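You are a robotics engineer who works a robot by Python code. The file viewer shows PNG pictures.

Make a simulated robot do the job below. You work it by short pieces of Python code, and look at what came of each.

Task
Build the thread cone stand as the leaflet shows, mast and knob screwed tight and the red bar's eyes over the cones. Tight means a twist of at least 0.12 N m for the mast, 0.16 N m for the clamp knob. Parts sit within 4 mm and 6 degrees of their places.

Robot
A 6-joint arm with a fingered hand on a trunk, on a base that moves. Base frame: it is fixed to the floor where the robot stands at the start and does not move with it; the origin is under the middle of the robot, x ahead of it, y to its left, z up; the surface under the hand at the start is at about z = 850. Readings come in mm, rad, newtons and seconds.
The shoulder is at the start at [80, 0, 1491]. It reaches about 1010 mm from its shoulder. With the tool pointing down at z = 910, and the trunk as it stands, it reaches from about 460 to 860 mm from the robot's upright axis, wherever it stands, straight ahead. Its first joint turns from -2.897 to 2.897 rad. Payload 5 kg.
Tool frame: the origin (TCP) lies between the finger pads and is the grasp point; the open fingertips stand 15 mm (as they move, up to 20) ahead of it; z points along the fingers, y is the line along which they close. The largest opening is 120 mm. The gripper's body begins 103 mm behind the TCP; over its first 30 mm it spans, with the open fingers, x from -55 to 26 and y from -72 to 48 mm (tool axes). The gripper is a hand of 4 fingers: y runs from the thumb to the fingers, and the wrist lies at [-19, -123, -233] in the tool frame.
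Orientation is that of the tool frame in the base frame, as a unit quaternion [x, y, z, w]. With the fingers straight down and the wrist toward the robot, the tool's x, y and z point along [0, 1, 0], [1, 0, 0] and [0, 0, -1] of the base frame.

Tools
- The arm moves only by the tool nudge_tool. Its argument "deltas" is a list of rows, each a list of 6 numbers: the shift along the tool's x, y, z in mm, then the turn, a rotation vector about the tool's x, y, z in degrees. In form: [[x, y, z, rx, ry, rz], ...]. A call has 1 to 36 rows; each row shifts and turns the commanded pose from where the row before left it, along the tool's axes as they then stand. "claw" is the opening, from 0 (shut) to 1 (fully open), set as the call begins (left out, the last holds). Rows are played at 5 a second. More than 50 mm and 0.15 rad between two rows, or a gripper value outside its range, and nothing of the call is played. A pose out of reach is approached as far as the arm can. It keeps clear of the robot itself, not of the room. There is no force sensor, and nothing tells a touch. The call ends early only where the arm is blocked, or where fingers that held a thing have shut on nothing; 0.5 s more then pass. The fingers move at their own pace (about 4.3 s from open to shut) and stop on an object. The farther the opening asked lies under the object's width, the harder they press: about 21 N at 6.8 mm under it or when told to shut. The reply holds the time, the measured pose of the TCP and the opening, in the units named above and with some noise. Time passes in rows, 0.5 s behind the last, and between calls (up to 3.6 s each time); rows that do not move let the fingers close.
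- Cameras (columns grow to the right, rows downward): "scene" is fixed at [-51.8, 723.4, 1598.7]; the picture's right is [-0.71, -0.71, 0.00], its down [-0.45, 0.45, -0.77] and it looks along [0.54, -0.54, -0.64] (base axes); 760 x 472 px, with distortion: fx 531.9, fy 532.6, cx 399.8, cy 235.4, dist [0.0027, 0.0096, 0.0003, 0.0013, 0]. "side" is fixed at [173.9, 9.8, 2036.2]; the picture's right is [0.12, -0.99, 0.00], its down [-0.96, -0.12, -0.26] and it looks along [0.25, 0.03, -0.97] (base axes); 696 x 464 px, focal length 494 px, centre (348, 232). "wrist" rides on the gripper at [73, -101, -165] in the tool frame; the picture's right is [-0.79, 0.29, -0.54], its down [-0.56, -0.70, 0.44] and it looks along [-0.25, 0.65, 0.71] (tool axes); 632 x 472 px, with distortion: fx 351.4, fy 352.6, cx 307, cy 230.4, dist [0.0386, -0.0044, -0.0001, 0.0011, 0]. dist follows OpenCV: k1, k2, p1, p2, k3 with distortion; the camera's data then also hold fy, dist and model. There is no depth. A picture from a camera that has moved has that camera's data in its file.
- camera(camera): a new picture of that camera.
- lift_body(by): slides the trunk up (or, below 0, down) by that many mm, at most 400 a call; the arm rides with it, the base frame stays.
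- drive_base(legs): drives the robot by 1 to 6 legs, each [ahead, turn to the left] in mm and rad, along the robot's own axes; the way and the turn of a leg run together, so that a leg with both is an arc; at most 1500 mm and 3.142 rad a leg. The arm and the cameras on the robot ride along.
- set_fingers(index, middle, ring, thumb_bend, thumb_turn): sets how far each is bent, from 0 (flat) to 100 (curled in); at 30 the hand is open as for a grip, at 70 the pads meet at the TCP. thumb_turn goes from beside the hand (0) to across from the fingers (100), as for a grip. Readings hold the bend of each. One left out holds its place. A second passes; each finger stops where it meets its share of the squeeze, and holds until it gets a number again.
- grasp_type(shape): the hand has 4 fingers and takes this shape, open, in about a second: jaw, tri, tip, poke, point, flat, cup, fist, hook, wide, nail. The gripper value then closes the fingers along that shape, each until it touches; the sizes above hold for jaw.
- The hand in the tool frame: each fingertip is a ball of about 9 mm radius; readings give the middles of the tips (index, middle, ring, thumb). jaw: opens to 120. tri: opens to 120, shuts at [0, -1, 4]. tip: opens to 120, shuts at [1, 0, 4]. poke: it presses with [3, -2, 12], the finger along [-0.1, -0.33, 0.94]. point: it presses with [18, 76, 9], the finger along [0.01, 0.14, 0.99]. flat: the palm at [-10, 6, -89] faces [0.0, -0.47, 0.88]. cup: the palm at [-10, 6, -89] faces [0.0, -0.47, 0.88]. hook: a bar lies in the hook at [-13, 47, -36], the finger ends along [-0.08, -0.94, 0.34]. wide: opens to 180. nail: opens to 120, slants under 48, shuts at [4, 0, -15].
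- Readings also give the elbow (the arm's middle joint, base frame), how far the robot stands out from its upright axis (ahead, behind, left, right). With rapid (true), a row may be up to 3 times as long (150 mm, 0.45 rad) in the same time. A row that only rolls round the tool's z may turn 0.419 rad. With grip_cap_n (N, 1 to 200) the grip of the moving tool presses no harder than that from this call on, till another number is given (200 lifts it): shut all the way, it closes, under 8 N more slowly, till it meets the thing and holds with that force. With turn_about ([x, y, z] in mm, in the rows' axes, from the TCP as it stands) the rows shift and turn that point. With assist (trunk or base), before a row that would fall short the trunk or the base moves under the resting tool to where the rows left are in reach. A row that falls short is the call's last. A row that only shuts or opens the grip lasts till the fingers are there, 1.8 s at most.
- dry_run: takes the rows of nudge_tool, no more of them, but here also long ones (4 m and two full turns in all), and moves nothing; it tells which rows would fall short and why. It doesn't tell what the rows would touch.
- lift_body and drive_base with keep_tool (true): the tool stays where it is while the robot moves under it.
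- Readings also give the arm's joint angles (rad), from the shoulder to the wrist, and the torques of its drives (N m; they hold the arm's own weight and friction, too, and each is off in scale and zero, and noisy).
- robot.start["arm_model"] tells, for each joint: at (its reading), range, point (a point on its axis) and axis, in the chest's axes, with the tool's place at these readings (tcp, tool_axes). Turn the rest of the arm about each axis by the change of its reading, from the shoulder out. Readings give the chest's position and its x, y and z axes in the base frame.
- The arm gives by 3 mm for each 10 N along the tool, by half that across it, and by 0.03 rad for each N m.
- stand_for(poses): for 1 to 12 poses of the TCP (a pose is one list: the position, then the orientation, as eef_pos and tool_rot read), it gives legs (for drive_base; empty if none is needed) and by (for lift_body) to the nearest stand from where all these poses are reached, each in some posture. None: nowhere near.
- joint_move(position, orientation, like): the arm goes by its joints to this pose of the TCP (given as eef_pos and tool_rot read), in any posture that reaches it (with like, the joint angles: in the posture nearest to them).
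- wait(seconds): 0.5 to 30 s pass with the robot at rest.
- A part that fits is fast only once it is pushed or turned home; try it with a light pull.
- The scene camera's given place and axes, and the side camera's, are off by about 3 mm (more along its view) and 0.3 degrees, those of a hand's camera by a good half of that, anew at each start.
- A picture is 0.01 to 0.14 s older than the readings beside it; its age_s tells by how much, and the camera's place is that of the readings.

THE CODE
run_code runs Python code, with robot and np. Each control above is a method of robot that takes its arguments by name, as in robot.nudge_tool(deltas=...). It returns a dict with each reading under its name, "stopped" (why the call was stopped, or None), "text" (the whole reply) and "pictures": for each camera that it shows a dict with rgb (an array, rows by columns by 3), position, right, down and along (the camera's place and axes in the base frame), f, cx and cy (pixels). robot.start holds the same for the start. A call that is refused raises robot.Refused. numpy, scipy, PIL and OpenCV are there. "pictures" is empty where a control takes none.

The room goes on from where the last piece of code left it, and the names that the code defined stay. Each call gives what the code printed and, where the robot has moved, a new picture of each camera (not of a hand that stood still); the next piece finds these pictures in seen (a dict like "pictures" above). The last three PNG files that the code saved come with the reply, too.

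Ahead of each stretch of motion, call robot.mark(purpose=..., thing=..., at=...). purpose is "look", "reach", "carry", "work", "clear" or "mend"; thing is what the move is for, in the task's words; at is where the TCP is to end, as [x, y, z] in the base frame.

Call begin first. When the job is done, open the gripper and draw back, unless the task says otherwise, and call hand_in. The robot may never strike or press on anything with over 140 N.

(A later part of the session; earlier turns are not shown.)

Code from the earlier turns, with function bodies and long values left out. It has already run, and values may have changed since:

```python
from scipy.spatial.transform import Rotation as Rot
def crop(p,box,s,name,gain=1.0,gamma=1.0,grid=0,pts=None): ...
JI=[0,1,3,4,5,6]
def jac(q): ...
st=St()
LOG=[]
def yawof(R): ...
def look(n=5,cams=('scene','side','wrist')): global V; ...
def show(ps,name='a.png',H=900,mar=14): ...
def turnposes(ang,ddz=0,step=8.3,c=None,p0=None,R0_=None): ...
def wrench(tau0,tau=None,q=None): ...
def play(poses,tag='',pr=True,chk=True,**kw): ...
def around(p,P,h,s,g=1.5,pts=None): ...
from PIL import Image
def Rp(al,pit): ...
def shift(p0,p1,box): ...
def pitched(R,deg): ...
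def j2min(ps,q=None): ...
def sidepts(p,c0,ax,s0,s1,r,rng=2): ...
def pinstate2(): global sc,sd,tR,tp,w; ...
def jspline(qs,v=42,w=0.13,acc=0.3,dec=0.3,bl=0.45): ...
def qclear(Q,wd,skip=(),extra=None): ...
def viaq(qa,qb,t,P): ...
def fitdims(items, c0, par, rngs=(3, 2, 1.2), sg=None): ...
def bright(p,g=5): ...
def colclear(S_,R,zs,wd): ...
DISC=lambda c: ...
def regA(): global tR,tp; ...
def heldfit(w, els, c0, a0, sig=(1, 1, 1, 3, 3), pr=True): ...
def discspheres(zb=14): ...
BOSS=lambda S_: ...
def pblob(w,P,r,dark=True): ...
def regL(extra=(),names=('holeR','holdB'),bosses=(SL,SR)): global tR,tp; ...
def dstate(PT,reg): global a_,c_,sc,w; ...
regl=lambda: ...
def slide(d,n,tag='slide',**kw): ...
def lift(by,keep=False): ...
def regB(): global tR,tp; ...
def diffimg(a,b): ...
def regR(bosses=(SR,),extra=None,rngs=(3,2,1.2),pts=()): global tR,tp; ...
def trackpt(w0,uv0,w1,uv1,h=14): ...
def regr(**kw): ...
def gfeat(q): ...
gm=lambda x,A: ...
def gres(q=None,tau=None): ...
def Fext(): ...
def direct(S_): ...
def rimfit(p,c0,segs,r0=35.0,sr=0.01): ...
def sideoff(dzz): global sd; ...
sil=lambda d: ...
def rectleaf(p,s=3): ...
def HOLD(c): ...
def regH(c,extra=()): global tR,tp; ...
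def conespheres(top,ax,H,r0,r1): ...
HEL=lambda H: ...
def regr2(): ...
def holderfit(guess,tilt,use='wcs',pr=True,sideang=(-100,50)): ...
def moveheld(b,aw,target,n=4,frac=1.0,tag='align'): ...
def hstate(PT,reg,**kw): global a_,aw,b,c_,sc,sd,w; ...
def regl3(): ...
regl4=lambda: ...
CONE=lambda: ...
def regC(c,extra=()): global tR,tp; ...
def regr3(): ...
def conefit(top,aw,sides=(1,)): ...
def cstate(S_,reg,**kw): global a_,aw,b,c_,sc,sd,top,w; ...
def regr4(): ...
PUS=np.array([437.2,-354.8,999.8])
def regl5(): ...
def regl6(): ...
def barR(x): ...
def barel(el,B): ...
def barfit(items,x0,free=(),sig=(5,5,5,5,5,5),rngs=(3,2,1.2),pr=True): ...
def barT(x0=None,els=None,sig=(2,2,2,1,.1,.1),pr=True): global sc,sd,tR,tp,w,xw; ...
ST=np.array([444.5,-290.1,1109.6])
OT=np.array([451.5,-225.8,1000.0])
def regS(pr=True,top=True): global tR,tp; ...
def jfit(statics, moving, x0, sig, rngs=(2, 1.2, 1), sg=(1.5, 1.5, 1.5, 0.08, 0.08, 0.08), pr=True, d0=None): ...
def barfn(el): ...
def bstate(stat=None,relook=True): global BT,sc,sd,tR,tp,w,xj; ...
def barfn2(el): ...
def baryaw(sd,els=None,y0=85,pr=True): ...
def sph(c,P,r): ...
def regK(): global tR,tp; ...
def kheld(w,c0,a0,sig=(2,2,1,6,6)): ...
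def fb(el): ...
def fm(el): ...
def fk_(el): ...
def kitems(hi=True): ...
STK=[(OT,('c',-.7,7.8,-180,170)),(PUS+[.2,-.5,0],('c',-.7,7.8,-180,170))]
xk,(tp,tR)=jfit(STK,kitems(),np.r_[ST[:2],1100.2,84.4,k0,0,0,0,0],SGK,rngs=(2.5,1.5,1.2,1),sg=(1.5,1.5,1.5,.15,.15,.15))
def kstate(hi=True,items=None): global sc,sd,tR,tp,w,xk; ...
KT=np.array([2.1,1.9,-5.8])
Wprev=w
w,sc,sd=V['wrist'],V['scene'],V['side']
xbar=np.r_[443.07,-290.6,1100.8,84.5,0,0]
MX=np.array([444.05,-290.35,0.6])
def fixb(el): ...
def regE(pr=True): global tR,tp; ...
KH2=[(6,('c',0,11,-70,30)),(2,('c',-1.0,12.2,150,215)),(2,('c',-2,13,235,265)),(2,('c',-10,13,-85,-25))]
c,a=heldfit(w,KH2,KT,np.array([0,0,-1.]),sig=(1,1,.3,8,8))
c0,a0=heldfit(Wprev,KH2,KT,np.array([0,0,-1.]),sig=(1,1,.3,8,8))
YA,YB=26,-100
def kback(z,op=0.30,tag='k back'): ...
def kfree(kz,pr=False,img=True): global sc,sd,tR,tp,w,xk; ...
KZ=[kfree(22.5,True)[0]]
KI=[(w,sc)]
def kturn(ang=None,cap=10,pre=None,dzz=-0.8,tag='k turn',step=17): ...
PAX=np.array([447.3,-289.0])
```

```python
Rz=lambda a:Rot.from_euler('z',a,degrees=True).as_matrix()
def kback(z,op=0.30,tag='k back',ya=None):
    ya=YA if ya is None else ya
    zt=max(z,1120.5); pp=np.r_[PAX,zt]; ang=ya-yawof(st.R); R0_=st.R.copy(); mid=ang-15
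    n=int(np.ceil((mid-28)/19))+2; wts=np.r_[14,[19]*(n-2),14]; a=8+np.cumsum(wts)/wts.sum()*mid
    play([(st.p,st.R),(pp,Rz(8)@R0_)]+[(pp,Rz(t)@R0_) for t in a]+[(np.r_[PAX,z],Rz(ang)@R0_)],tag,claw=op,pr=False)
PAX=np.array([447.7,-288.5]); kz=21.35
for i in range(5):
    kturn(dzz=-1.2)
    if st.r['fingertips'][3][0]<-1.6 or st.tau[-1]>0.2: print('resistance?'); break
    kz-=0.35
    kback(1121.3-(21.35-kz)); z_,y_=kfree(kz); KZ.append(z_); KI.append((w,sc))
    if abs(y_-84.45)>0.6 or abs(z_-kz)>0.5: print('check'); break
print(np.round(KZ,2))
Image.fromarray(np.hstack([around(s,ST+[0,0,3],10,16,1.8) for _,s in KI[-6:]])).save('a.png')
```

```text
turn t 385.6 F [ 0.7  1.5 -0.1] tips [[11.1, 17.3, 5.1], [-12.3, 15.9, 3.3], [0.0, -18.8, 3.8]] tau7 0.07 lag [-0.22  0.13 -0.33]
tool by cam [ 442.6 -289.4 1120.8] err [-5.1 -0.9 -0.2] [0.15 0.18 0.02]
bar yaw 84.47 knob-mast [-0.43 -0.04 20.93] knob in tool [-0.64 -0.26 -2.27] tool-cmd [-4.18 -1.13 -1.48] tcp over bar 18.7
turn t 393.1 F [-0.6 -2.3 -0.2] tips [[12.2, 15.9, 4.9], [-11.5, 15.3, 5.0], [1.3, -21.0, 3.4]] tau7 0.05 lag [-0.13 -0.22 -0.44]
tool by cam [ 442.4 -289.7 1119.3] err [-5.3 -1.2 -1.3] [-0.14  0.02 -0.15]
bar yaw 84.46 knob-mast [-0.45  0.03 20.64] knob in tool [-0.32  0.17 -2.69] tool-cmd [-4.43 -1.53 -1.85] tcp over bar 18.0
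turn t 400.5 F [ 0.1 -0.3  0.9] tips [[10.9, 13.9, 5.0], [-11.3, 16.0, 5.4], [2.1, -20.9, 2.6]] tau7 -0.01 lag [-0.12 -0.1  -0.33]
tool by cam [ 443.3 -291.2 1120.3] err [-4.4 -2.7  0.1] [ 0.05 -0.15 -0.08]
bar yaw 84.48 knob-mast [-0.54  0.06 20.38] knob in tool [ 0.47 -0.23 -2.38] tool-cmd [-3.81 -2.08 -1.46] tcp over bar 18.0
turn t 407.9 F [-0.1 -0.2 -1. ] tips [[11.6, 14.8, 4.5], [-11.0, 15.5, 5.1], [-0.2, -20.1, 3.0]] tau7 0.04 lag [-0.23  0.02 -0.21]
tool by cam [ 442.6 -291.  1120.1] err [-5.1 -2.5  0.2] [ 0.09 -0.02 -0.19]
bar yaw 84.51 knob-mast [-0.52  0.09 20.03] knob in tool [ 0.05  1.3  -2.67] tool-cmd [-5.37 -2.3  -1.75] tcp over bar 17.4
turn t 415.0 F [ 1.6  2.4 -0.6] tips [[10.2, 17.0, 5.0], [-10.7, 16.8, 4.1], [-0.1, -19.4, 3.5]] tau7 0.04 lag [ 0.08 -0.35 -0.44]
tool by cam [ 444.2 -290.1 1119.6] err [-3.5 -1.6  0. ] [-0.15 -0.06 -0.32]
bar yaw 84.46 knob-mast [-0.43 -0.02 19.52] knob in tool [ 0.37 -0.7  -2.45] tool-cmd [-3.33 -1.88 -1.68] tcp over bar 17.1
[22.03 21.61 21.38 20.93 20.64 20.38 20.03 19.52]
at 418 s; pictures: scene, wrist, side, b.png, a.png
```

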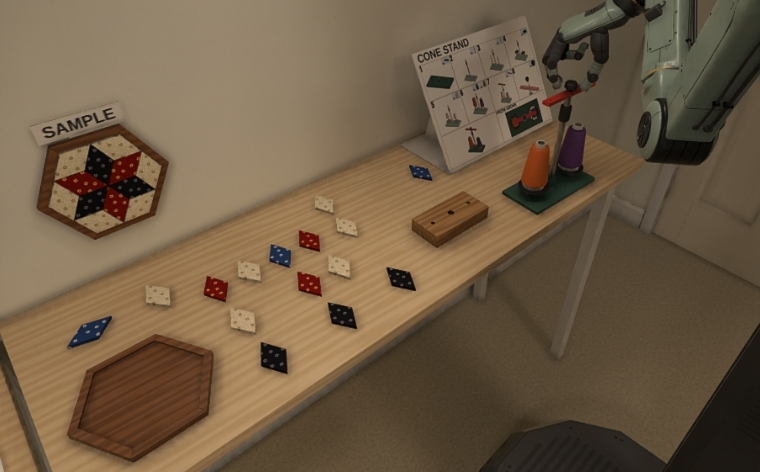

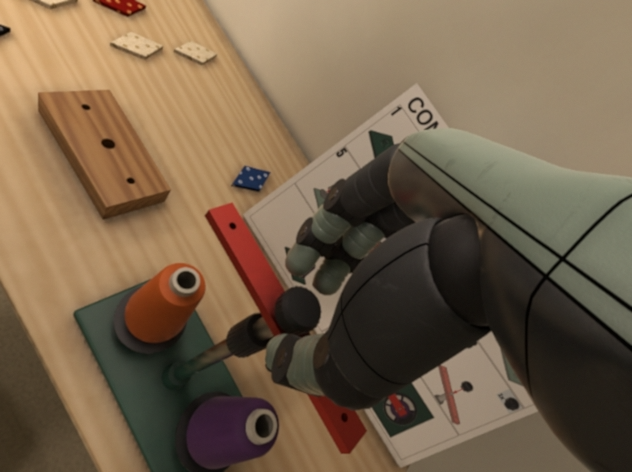

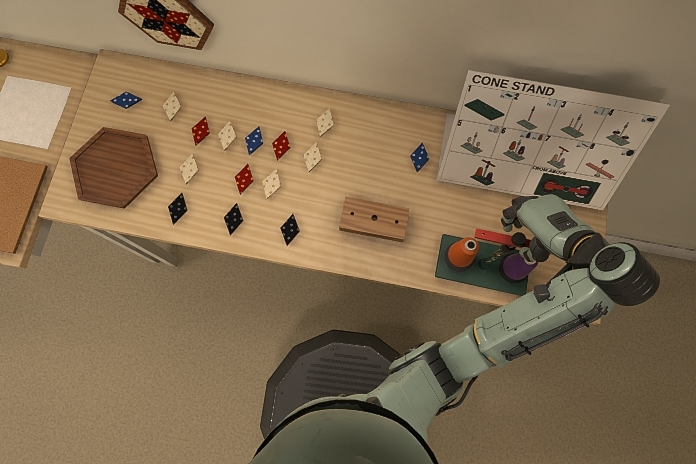

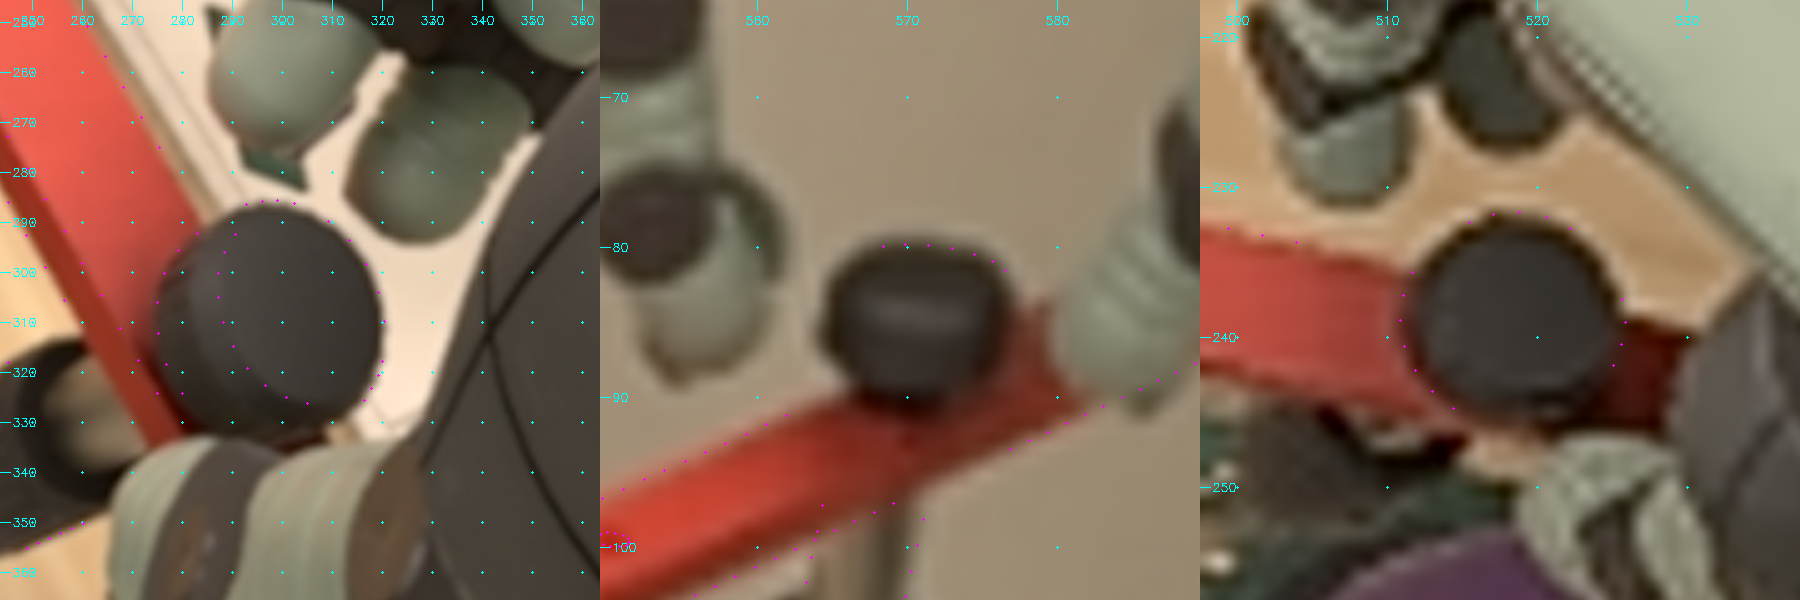

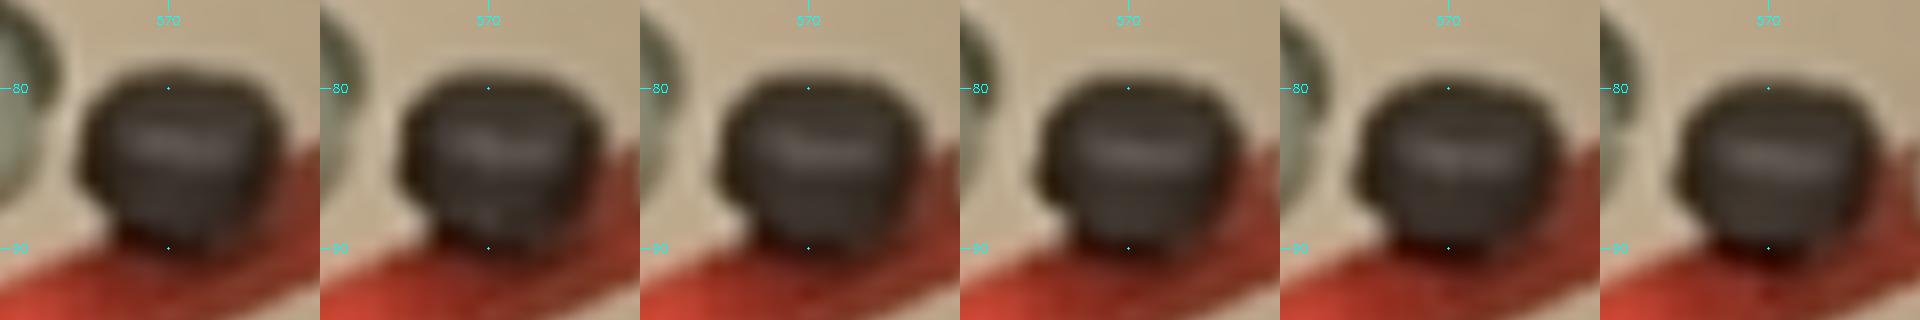

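```python
def scyaw(sc,y0=84.5):
    return barfit([(sc,e) for e in [('l',-1,0,40,74),('l',1,1,30,74),('e',1,1),('h',1)]],np.r_[xbar[:3],y0,0,0],sig=(.001,.001,.001,10,.0001,.0001),rngs=(4,2,1.5),pr=False)[3]
print([round(scyaw(s),2) for _,s in KI])
kz=19.57
for i in range(3):
    kturn(dzz=-1.1,cap=8)
    look(6,('scene',)); y_=scyaw(V['scene']); print('scene yaw',round(y_,2))
    if st.r['fingertips'][3][0]<-1.4 or st.tau[-1]>0.17 or abs(y_-84.5)>1: print('resistance?'); break
    kz-=0.35
    kback(1121.4-(21.35-kz)); z_,y_=kfree(kz); KZ.append(z_); KI.append((w,sc))
    if abs(y_-84.45)>0.6 or abs(z_-kz)>0.4: print('check'); break
print(np.round(KZ,2))
Image.fromarray(np.hstack([around(s,ST+[0,0,0],10,16,1.8) for _,s in KI[-6:]])).save('a.png')
```

```text
[np.float64(84.47), np.float64(84.5), np.float64(84.5), np.float64(84.51), np.float64(84.5), np.float64(84.51), np.float64(84.53), np.float64(84.53)]
turn t 422.2 F [-1.3 -0.2  0.5] tips [[12.0, 15.6, 4.1], [-12.0, 16.6, 4.4], [0.5, -20.6, 3.3]] tau7 0.07 lag [-0.14 -0.33 -0.55]
scene yaw 84.42
tool by cam [ 443.  -290.5 1117.8] err [-4.7 -2.  -1.5] [-0.03 -0.09 -0.27]
bar yaw 84.47 knob-mast [-0.5  -0.01 19.16] knob in tool [ 0.91 -0.26 -2.66] tool-cmd [-3.53 -2.54 -1.98] tcp over bar 16.5
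turn t 429.3 F [-1.9 -1.   3.1] tips [[11.8, 15.2, 4.7], [-10.7, 15.8, 5.5], [1.3, -20.4, 2.7]] tau7 0.16 lag [-0.35 -0.08 -0.33]
scene yaw 84.52
tool by cam [ 443.7 -290.  1118.4] err [-4.  -1.5 -0.6] [-0.04 -0.3  -0.28]
bar yaw 84.45 knob-mast [-0.53  0.06 18.97] knob in tool [-0.18 -0.52 -2.58] tool-cmd [-3.81 -1.38 -1.74] tcp over bar 16.4
turn t 436.5 F [ 0.9 -1.3  0.4] tips [[10.5, 14.7, 5.0], [-10.6, 15.2, 5.1], [-1.4, -20.6, 3.7]] tau7 -0.05 lag [-0.37 -0.31 -0.67]
scene yaw 84.88
tool by cam [ 442.9 -289.5 1118.5] err [-4.8 -1.  -0.1] [-0.12 -0.11 -0.41]
bar yaw 84.49 knob-mast [-0.57  0.07 18.7 ] knob in tool [-0.08 -0.25 -3.03] tool-cmd [-4.07 -1.57 -2.11] tcp over bar 15.7
[22.03 21.61 21.38 20.93 20.64 20.38 20.03 19.52 19.16 18.97 18.7 ]
at 440 s; pictures: scene, wrist, side, b.png, a.png
```

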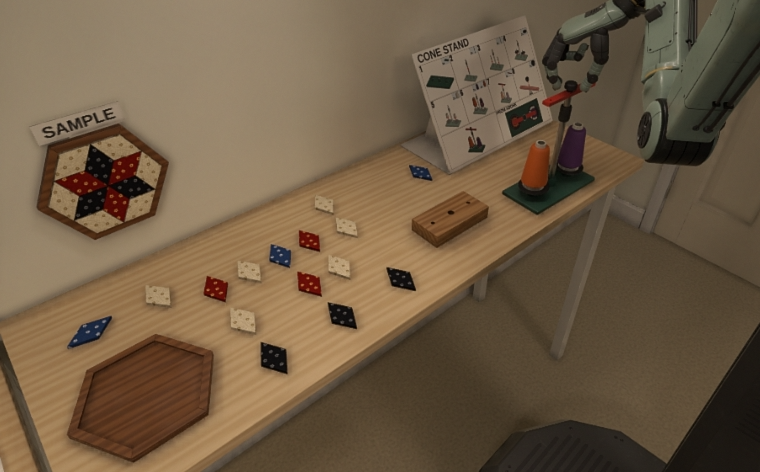

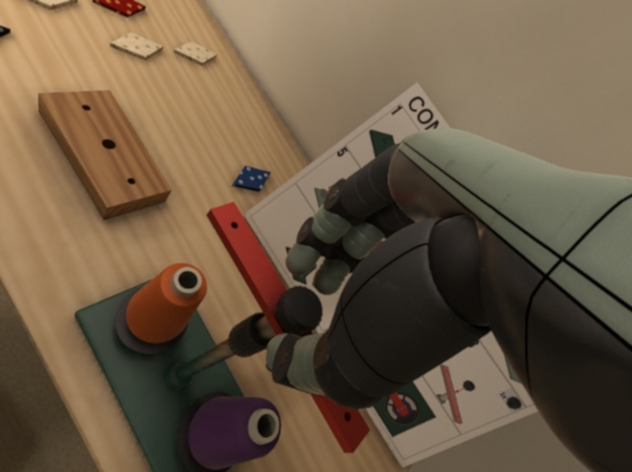

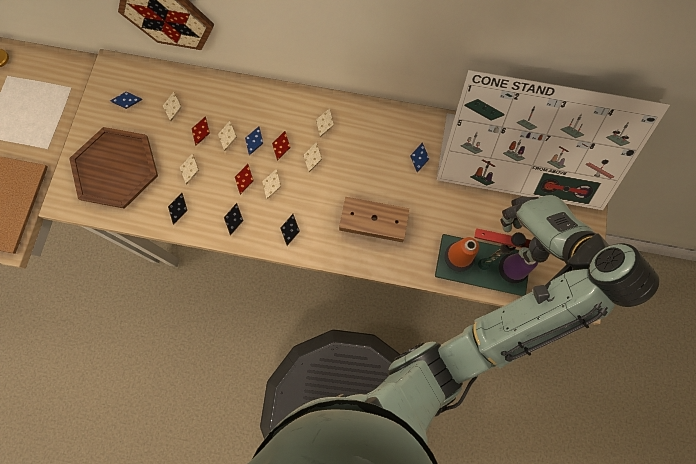

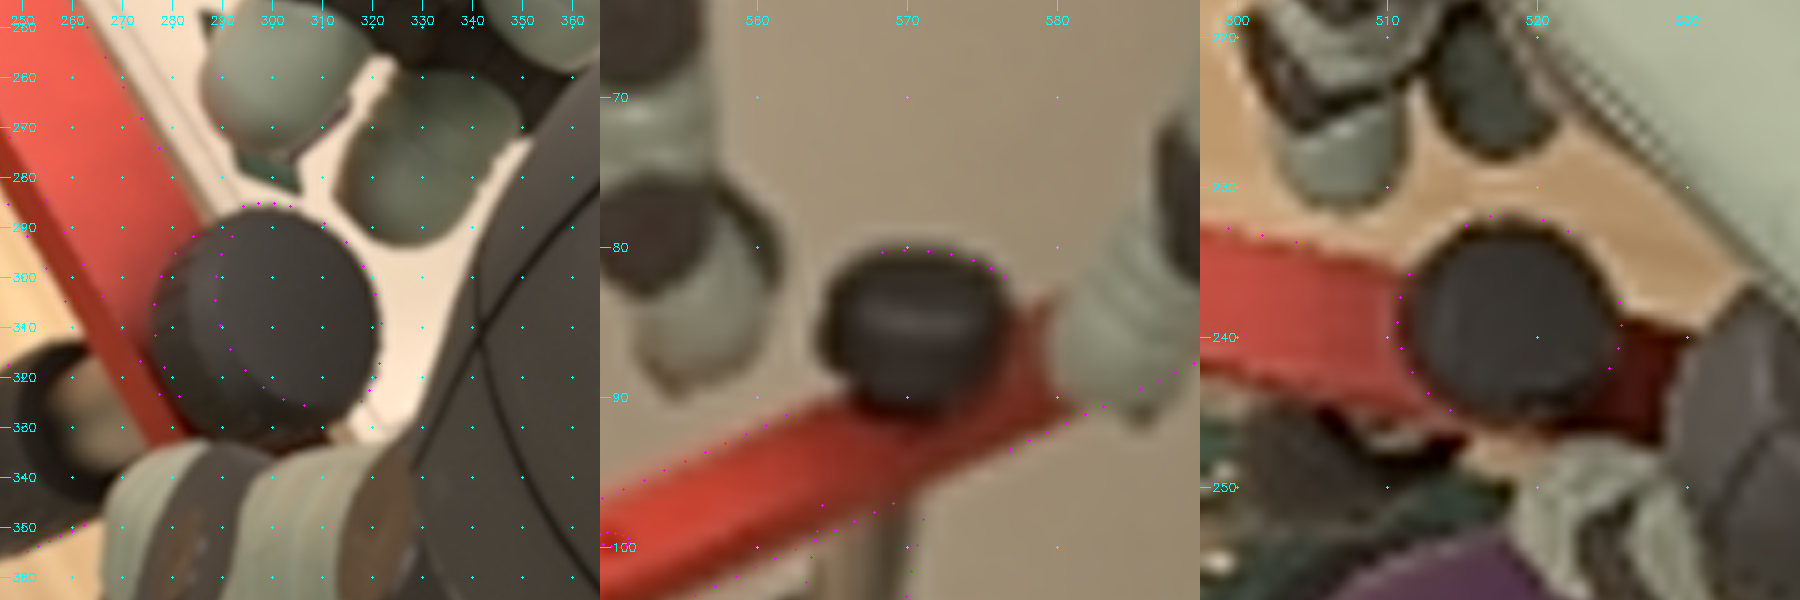

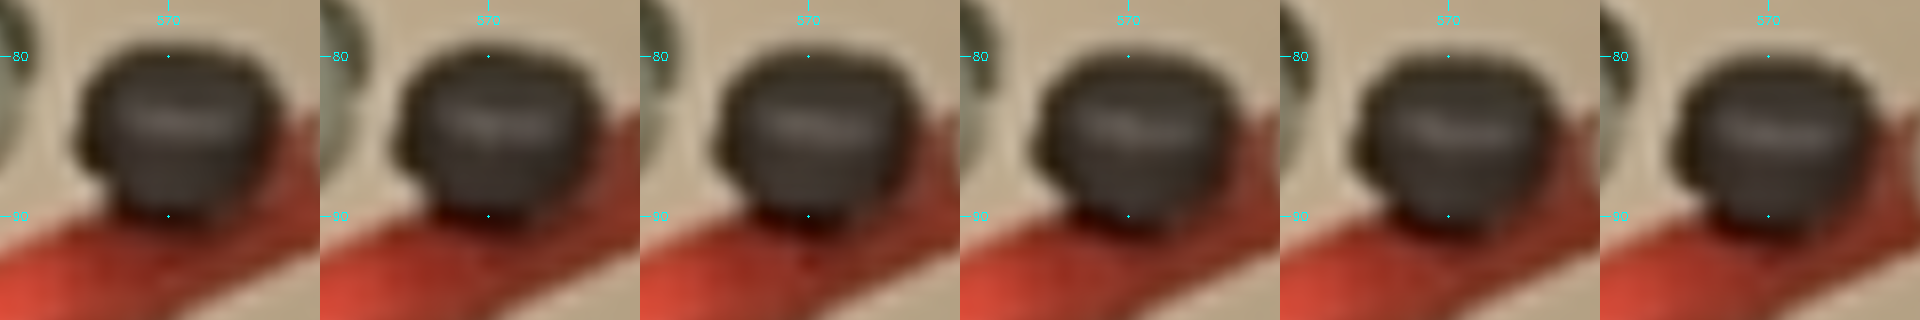

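```python
tauF=st.tau.copy(); KP=[]
def kpiece(ang,first=False,cap=10,dzz=0.0,step=14):
    ps=turnposes(-ang,0,step,st.p*np.array([1,1,0]))
    if dzz: ps[-1]=(ps[-1][0]+[0,0,dzz],ps[-1][1])
    play(([(st.p,st.R)] if first else [])+ps,'k piece',pr=False,**(dict(claw=0,grip_cap_n=cap) if first else {}))
    global w,sc,sd
    look(12); w,sc,sd=V['wrist'],V['scene'],V['side']; KP.append(w)
    t0=st.tau.copy(); t0[JI]-=gres()
    print('yaw %.0f'%yawof(st.R),'F',Fext(),'wrench',wrench(t0),'tips',[st.r['fingertips'][i] for i in (0,1,3)],'tau',st.tau[-3:],'bar %.2f'%scyaw(sc))
    Image.fromarray(np.hstack([crop(p,(262,245,352,365),5,None,2.5,.8,10) for p in KP[-4:]])).save('a.png')
kpiece(40,True)
```

```text
tool by cam [ 443.8 -289.7 1117.6] err [-3.9 -1.2 -1. ] [ 0.16 -0.06 -0.28]
yaw -14 F [ 0.2 -0.5 -0.8] wrench [ 0.83 -1.08 -0.58  0.14  0.2   0.08] tips [[11.0, 16.2, 4.5], [-10.7, 15.0, 5.0], [0.0, -21.1, 3.9]] tau [1.03 0.84 0.15] bar 84.70
at 443 s; pictures: scene, wrist, side, a.png
```

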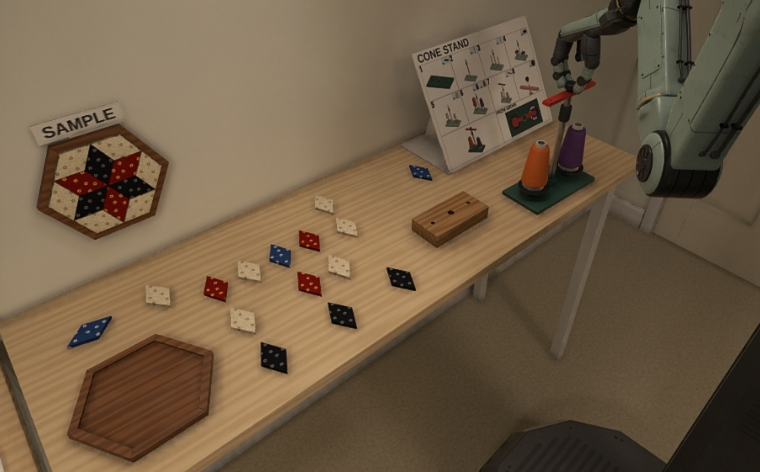

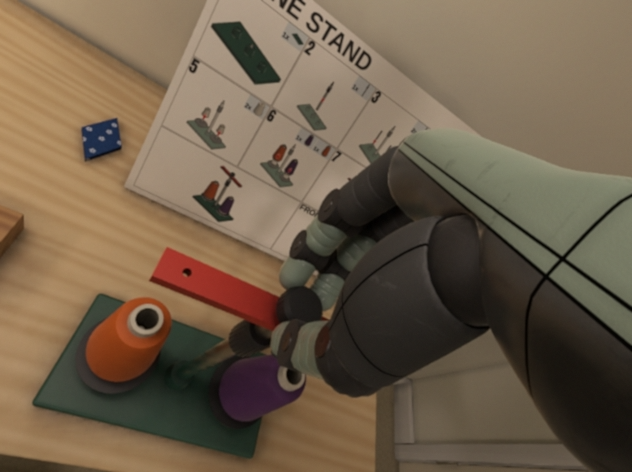

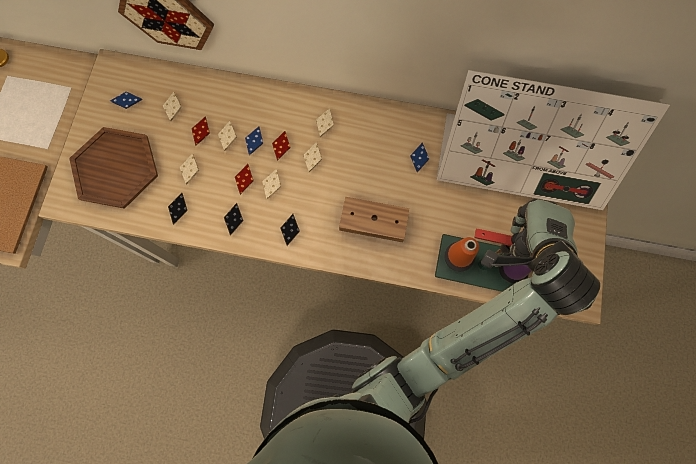

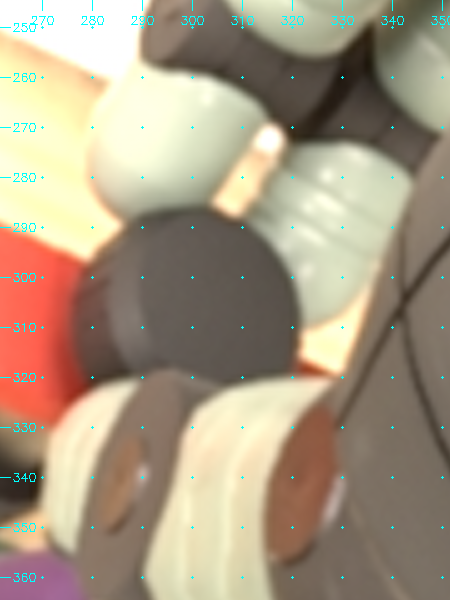

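```python
kpiece(43,dzz=-0.4)
if st.r['fingertips'][3][0]>-1.5 and abs(scyaw(sc)-84.5)<1: kpiece(43,dzz=-0.5)
```

```text
tool by cam [ 443.  -289.3 1116.6] err [-4.7 -0.8 -1.5] [ 0.06 -0.15 -0.26]
yaw -57 F [ 0.6 -1.2 -3.2] wrench [-0.06 -0.99 -3.42 -0.08 -0.21  0.05] tips [[11.2, 14.8, 4.0], [-10.7, 15.0, 5.0], [-0.3, -19.8, 3.1]] tau [-0.37  1.02  0.13] bar 84.52
tool by cam [ 445.2 -290.1 1116.7] err [-2.5 -1.6 -1. ] [-0.2   0.05 -0.23]
yaw -100 F [ 1.2 -1.  -2.2] wrench [-0.39  0.25 -2.51 -0.42 -0.4   0.19] tips [[11.2, 14.8, 4.0], [-10.4, 15.7, 5.6], [-0.4, -20.5, 3.1]] tau [-1.48  0.17  0.03] bar 83.54
at 446 s; pictures: scene, wrist, side, a.png
```

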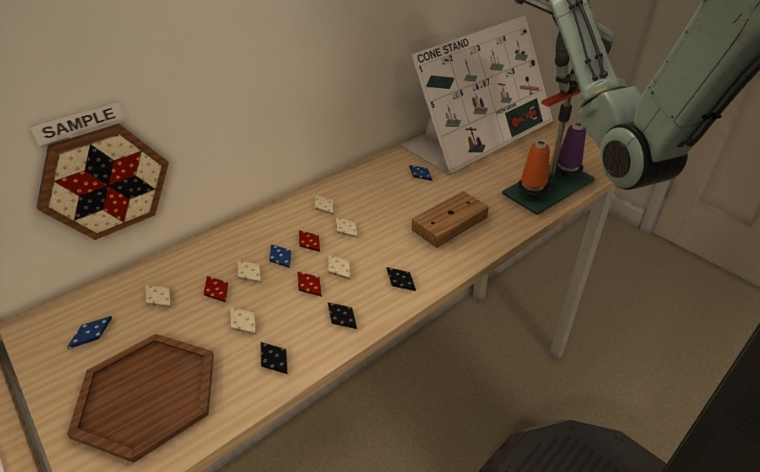

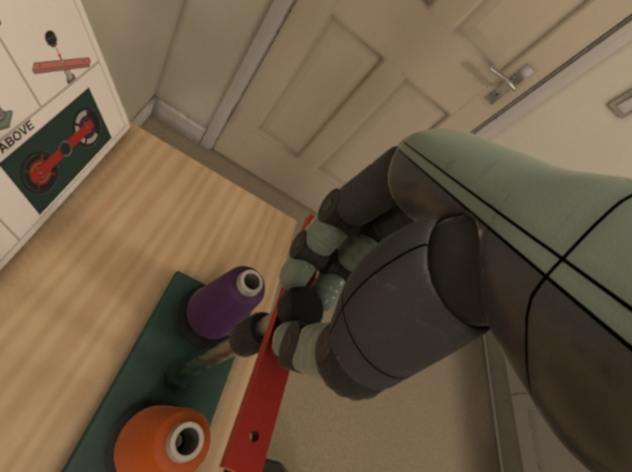

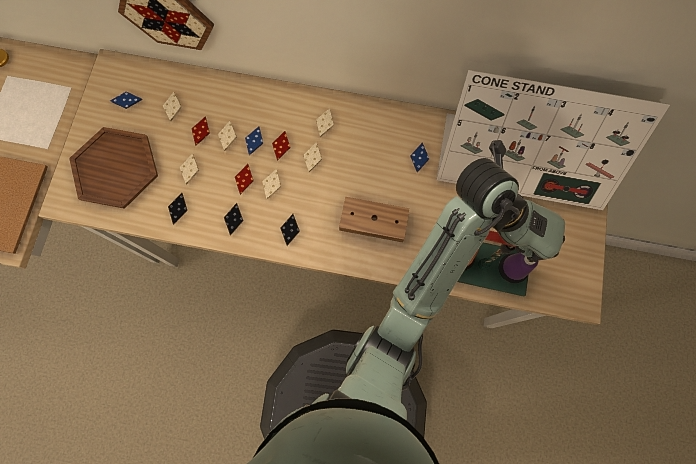

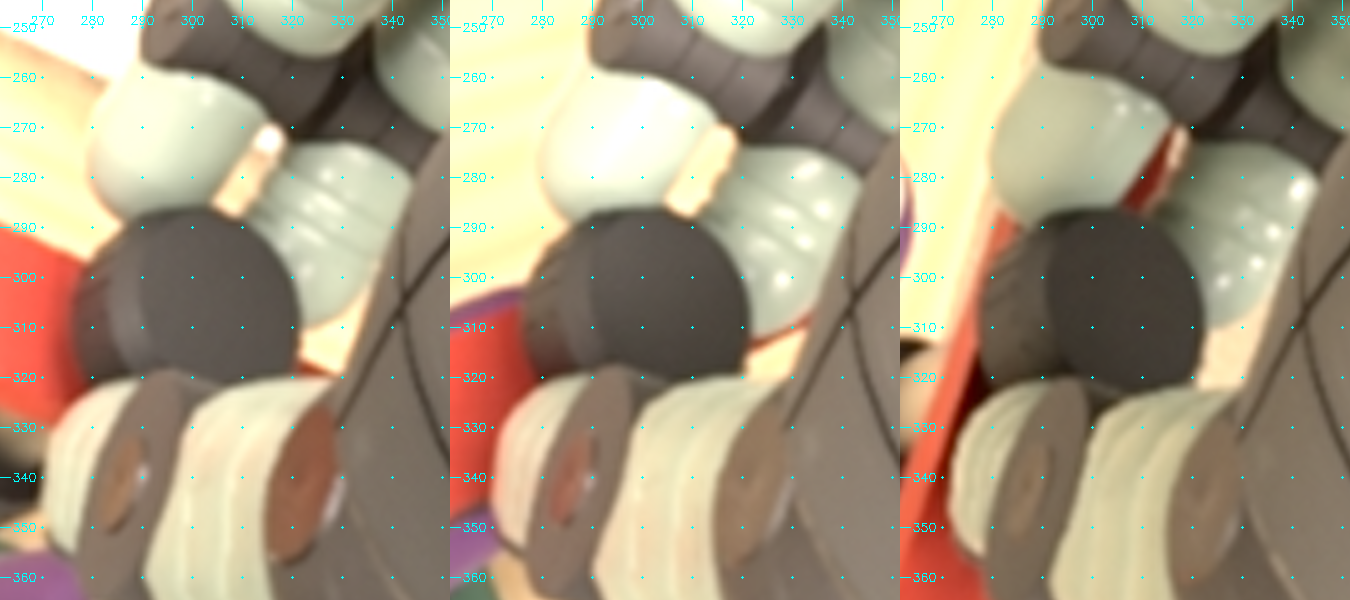

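```python
regE(False)
kz=18.25
kback(1118.4); z_,y_=kfree(kz); KZ.append(z_); KI.append((w,sc)); print(scyaw(sc),xk.round(2))
Image.fromarray(np.hstack([around(s,ST+[0,0,0],10,16,1.8) for _,s in KI[-6:]])).save('a.png')
```

```text
bar yaw [83.22] tool-mast [ 0.24 -0.11 14.83] tool-cmd [-3.41 -1.96 -2.04] axis in tool [-0.26 -0.06  0.  ]
tool by cam [ 443.  -292.6 1118.5] err [-4.7 -4.1  0.1] [ 0.09  0.01 -0.52]
bar yaw 82.97 knob-mast [-0.58 -0.   18.37] knob in tool [ 1.27 -0.92 -2.45] tool-cmd [-2.89 -2.58 -1.72] tcp over bar 15.9
83.16991578345973 [ 444.   -290.34 1100.77   82.97   -0.58   -0.     18.37    0.53   -0.03   -1.15   -0.19]
at 450 s; pictures: scene, wrist, side, b.png, a.png
```

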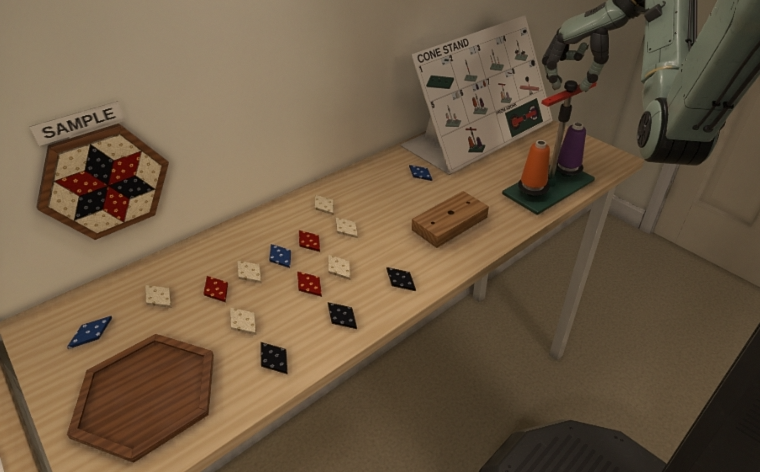

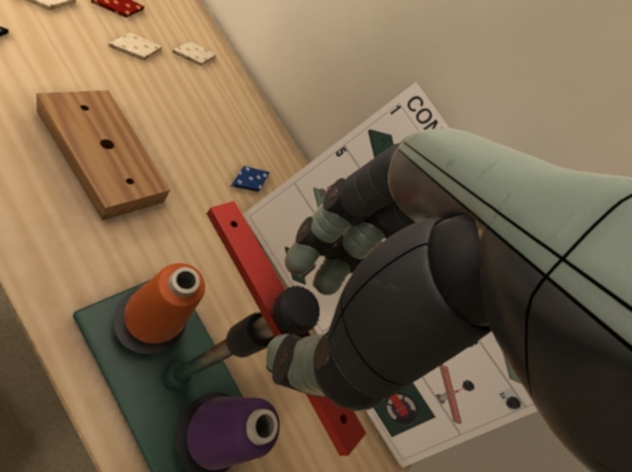

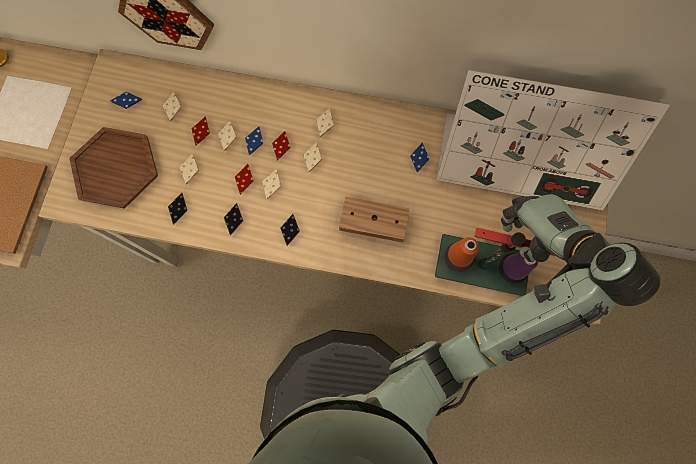

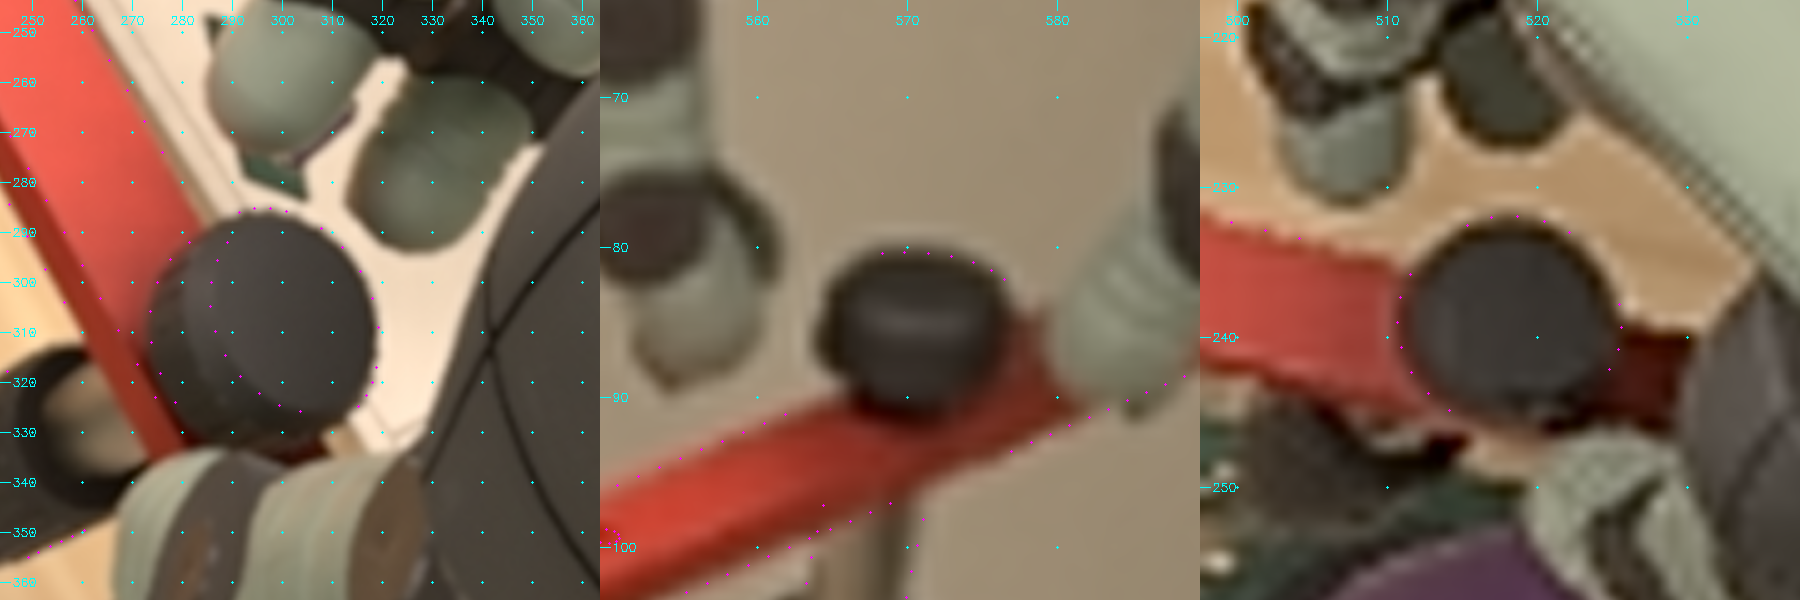

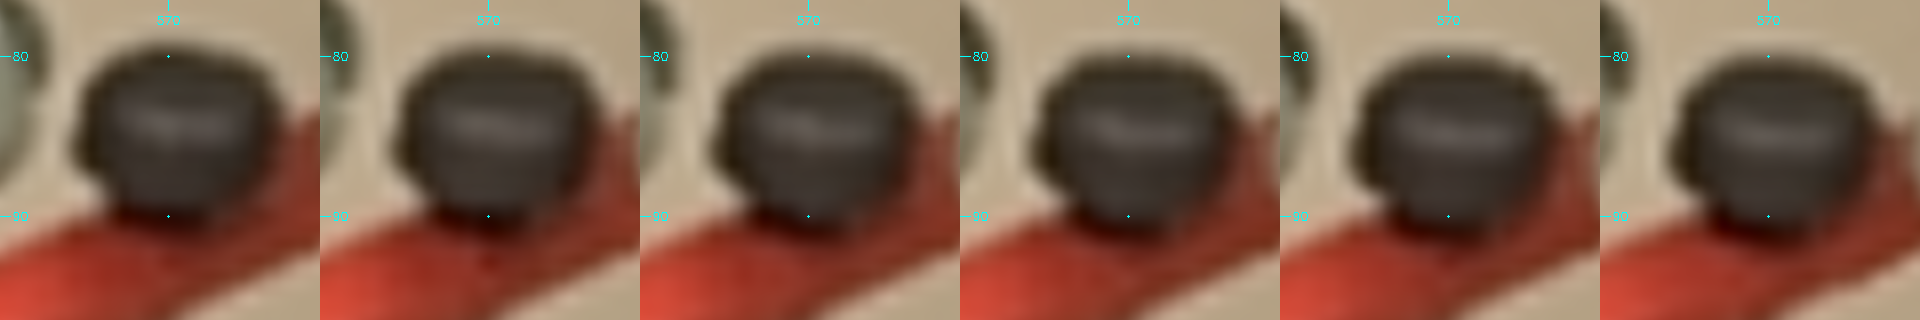

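```python
r=robot.camera(camera='wrist'); print({k:v for k,v in r.items() if k!='pictures'})
def mz(l):
    q=np.array(l['r']['joint angles']); tau=np.array(l['r']['joint torques']); sq,stau=st.q,st.tau; st.q,st.tau=q,tau
    try: g=gres()
    finally: st.q,st.tau=sq,stau
    J=jac(q); J[:3]/=1000; sg=np.array([.12,.15,.15,.06,.05,.04]); A=(-J.T/sg[:,None])[:,[0,1,2,5]]
    s=np.linalg.lstsq(A,g/sg,rcond=None)[0]; return s.round(2),round(float(np.sqrt(np.linalg.inv(A.T@A)[3,3])),3)
for l in LOG[-30:]: print(l['tag'],round(yawof(l['R'])),*mz(l))
print()
for l in LOG[26:38]: print(l['tag'],round(yawof(l['R'])),*mz(l),[l['r']['fingertips'][i] for i in (0,1,3)])
```

```text
{'stopped': None, 'text': 'taken', 'taken': ''}
on 20 [-0.43  0.65  0.96 -0.04] 0.043
slide 20 [-0.52  0.57  1.01  0.03] 0.043
slide 20 [-0.71  1.63  1.83 -0.05] 0.043
slide 20 [-0.69  1.6   3.58 -0.04] 0.043
k1 turn -98 [ 1.1  -0.26  0.22  0.  ] 0.045
k back 26 [-0.4   0.35  0.57  0.01] 0.043
k turn -100 [ 2.12  1.24 -1.21  0.05] 0.045
k back 26 [-0.15  0.47  0.42 -0.  ] 0.043
k turn -100 [ 1.99  1.63 -2.46 -0.04] 0.045
k back 26 [-0.35  0.55  0.53  0.02] 0.043
k turn -100 [ 0.74  1.52 -0.16 -0.04] 0.045
k back 26 [-0.81  0.45  0.8   0.02] 0.043
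k turn -100 [-0.56 -2.31 -0.25 -0.  ] 0.045
k back 26 [-0.46  0.09  0.16  0.06] 0.043
k turn -100 [ 0.27 -0.26  0.8  -0.07] 0.045
k back 26 [-0.61  0.07  0.64  0.04] 0.043
k turn -100 [ 0.11 -0.09 -1.06 -0.08] 0.045
k back 26 [-0.73  0.4   1.   -0.04] 0.043
k turn -100 [ 1.75  2.42 -0.62 -0.05] 0.045
k back 26 [-0.23  0.23  0.59  0.03] 0.043
k turn -100 [-1.14 -0.13  0.47 -0.05] 0.045
k back 26 [-0.16  0.18  0.34  0.  ] 0.043
k turn -100 [-2.05 -1.09  3.16  0.06] 0.045
k back 26 [-0.02  0.48  0.24  0.01] 0.043
k turn -100 [ 0.98 -1.27  0.33 -0.06] 0.045
k back 26 [-0.73  0.26  0.69  0.  ] 0.043
k piece -14 [ 0.24 -0.56 -0.77  0.03] 0.044
k piece -57 [ 0.61 -1.24 -3.22 -0.  ] 0.045
k piece -100 [ 1.2  -0.99 -2.19 -0.01] 0.045
k back 26 [-0.67  0.54  1.25 -0.02] 0.043

s8 turn -113 [ 4.61 -1.03 -0.5  -0.16] 0.046 [[12.3, 14.4, 5.4], [-10.6, 17.8, 4.6], [0.9, -18.7, 3.8]]
back 40 [-0.32  0.43  0.55  0.02] 0.043 [[11.3, 26.2, 4.9], [-11.0, 25.9, 5.2], [-0.5, -26.5, 3.2]]
piece -11 [ 2.2   1.71 -0.92 -0.06] 0.045 [[12.7, 14.0, 4.8], [-10.8, 17.3, 5.3], [-0.1, -18.9, 4.6]]
piece -62 [ 3.22  1.2  -1.86 -0.08] 0.046 [[12.7, 14.0, 4.8], [-10.8, 17.3, 5.3], [0.3, -19.0, 2.4]]
piece -113 [ 4.72 -0.31 -3.44 -0.18] 0.046 [[11.5, 13.9, 5.5], [-11.3, 16.5, 4.6], [1.0, -18.8, 3.8]]
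back 40 [-0.48  0.39 -0.09 -0.02] 0.043 [[11.1, 26.3, 3.9], [-11.5, 25.7, 4.0], [0.3, -27.4, 4.7]]
piece 18 [-2.05  1.52  0.69 -0.09] 0.043 [[10.6, 13.7, 5.0], [-11.1, 18.0, 4.2], [0.1, -17.8, 3.9]]
piece -20 [0.96 4.87 0.99 0.01] 0.046 [[12.4, 13.6, 5.2], [-11.1, 17.8, 4.6], [0.1, -17.8, 3.9]]
piece -58 [ 2.73  3.58 -1.02 -0.04] 0.046 [[12.4, 13.6, 5.2], [-10.8, 17.1, 4.3], [-1.7, -18.6, 2.9]]
piece -69 [ 2.69  3.61 -1.3   0.17] 0.046 [[12.4, 13.6, 5.2], [-11.9, 17.9, 3.8], [-3.3, -18.2, 3.4]]
piece -87 [ 5.39  5.   -2.52  0.3 ] 0.045 [[11.9, 13.1, 4.0], [-11.9, 17.9, 3.8], [-2.1, -16.6, 3.5]]
open -87 [-0.57  0.73  0.62 -0.05] 0.045 [[10.6, 30.2, 5.6], [-11.8, 30.4, 3.8], [-1.1, -31.5, 3.2]]
at 450 s; pictures: none, as the robot has not moved
```

```python
def wyaw(y0,pr=False):
    global tp,tR
    y,(tp,tR)=jfit([STK[0],(OT,('c',-100.4,29.1,-70,70)),(PUS+[.2,-.5,0],('c',-100.4,29.1,-70,50)),(MX,('c',1033,11.7,-60,60))],[(w,fixb(e)) for e in [('h',1),('l',-1,0,35,74),('l',1,0,25,74),('l',1,1,25,74),('e',1,0)]]+[(sc,fixb(e)) for e in [('l',-1,0,40,74),('l',1,1,30,74),('e',1,1),('h',1),('l',1,1,-72,-35)]],[y0],[10],rngs=(5,3,2,1.2,1),sg=(1.5,1.5,1.5,.15,.15,.15),pr=pr)
    print('bar yaw',y.round(2),'tcp over bar %.1f'%(tp[2]-1100.8),'Mz',mz(LOG[-1])[0]); return y[0]
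xbar[3]=83.0; wyaw(83); KP=[w]
kpiece(8,True,cap=12)
y_=scyaw(sc,scyaw(sc,80)); wyaw(y_); show([w,sc],'b.png',600)
```

```text
bar yaw [83.24] tcp over bar 16.1 Mz [-0.67  0.54  1.25 -0.02]
tool by cam [ 444.4 -290.2 1118.6] err [-3.3 -1.7  0.2] [ 0.09 -0.08 -0.16]
yaw 18 F [-0.4  0.6  1.3] wrench [-0.86 -0.62  0.71  0.37 -0.33  0.26] tips [[11.4, 14.2, 4.5], [-10.9, 14.4, 5.6], [-1.4, -22.1, 3.5]] tau [1.08 0.53 0.19] bar 82.53
bar yaw [82.73] tcp over bar 15.9 Mz [-0.36  0.34  1.23  0.13]
at 453 s; pictures: scene, wrist, side, a.png, b.png
```

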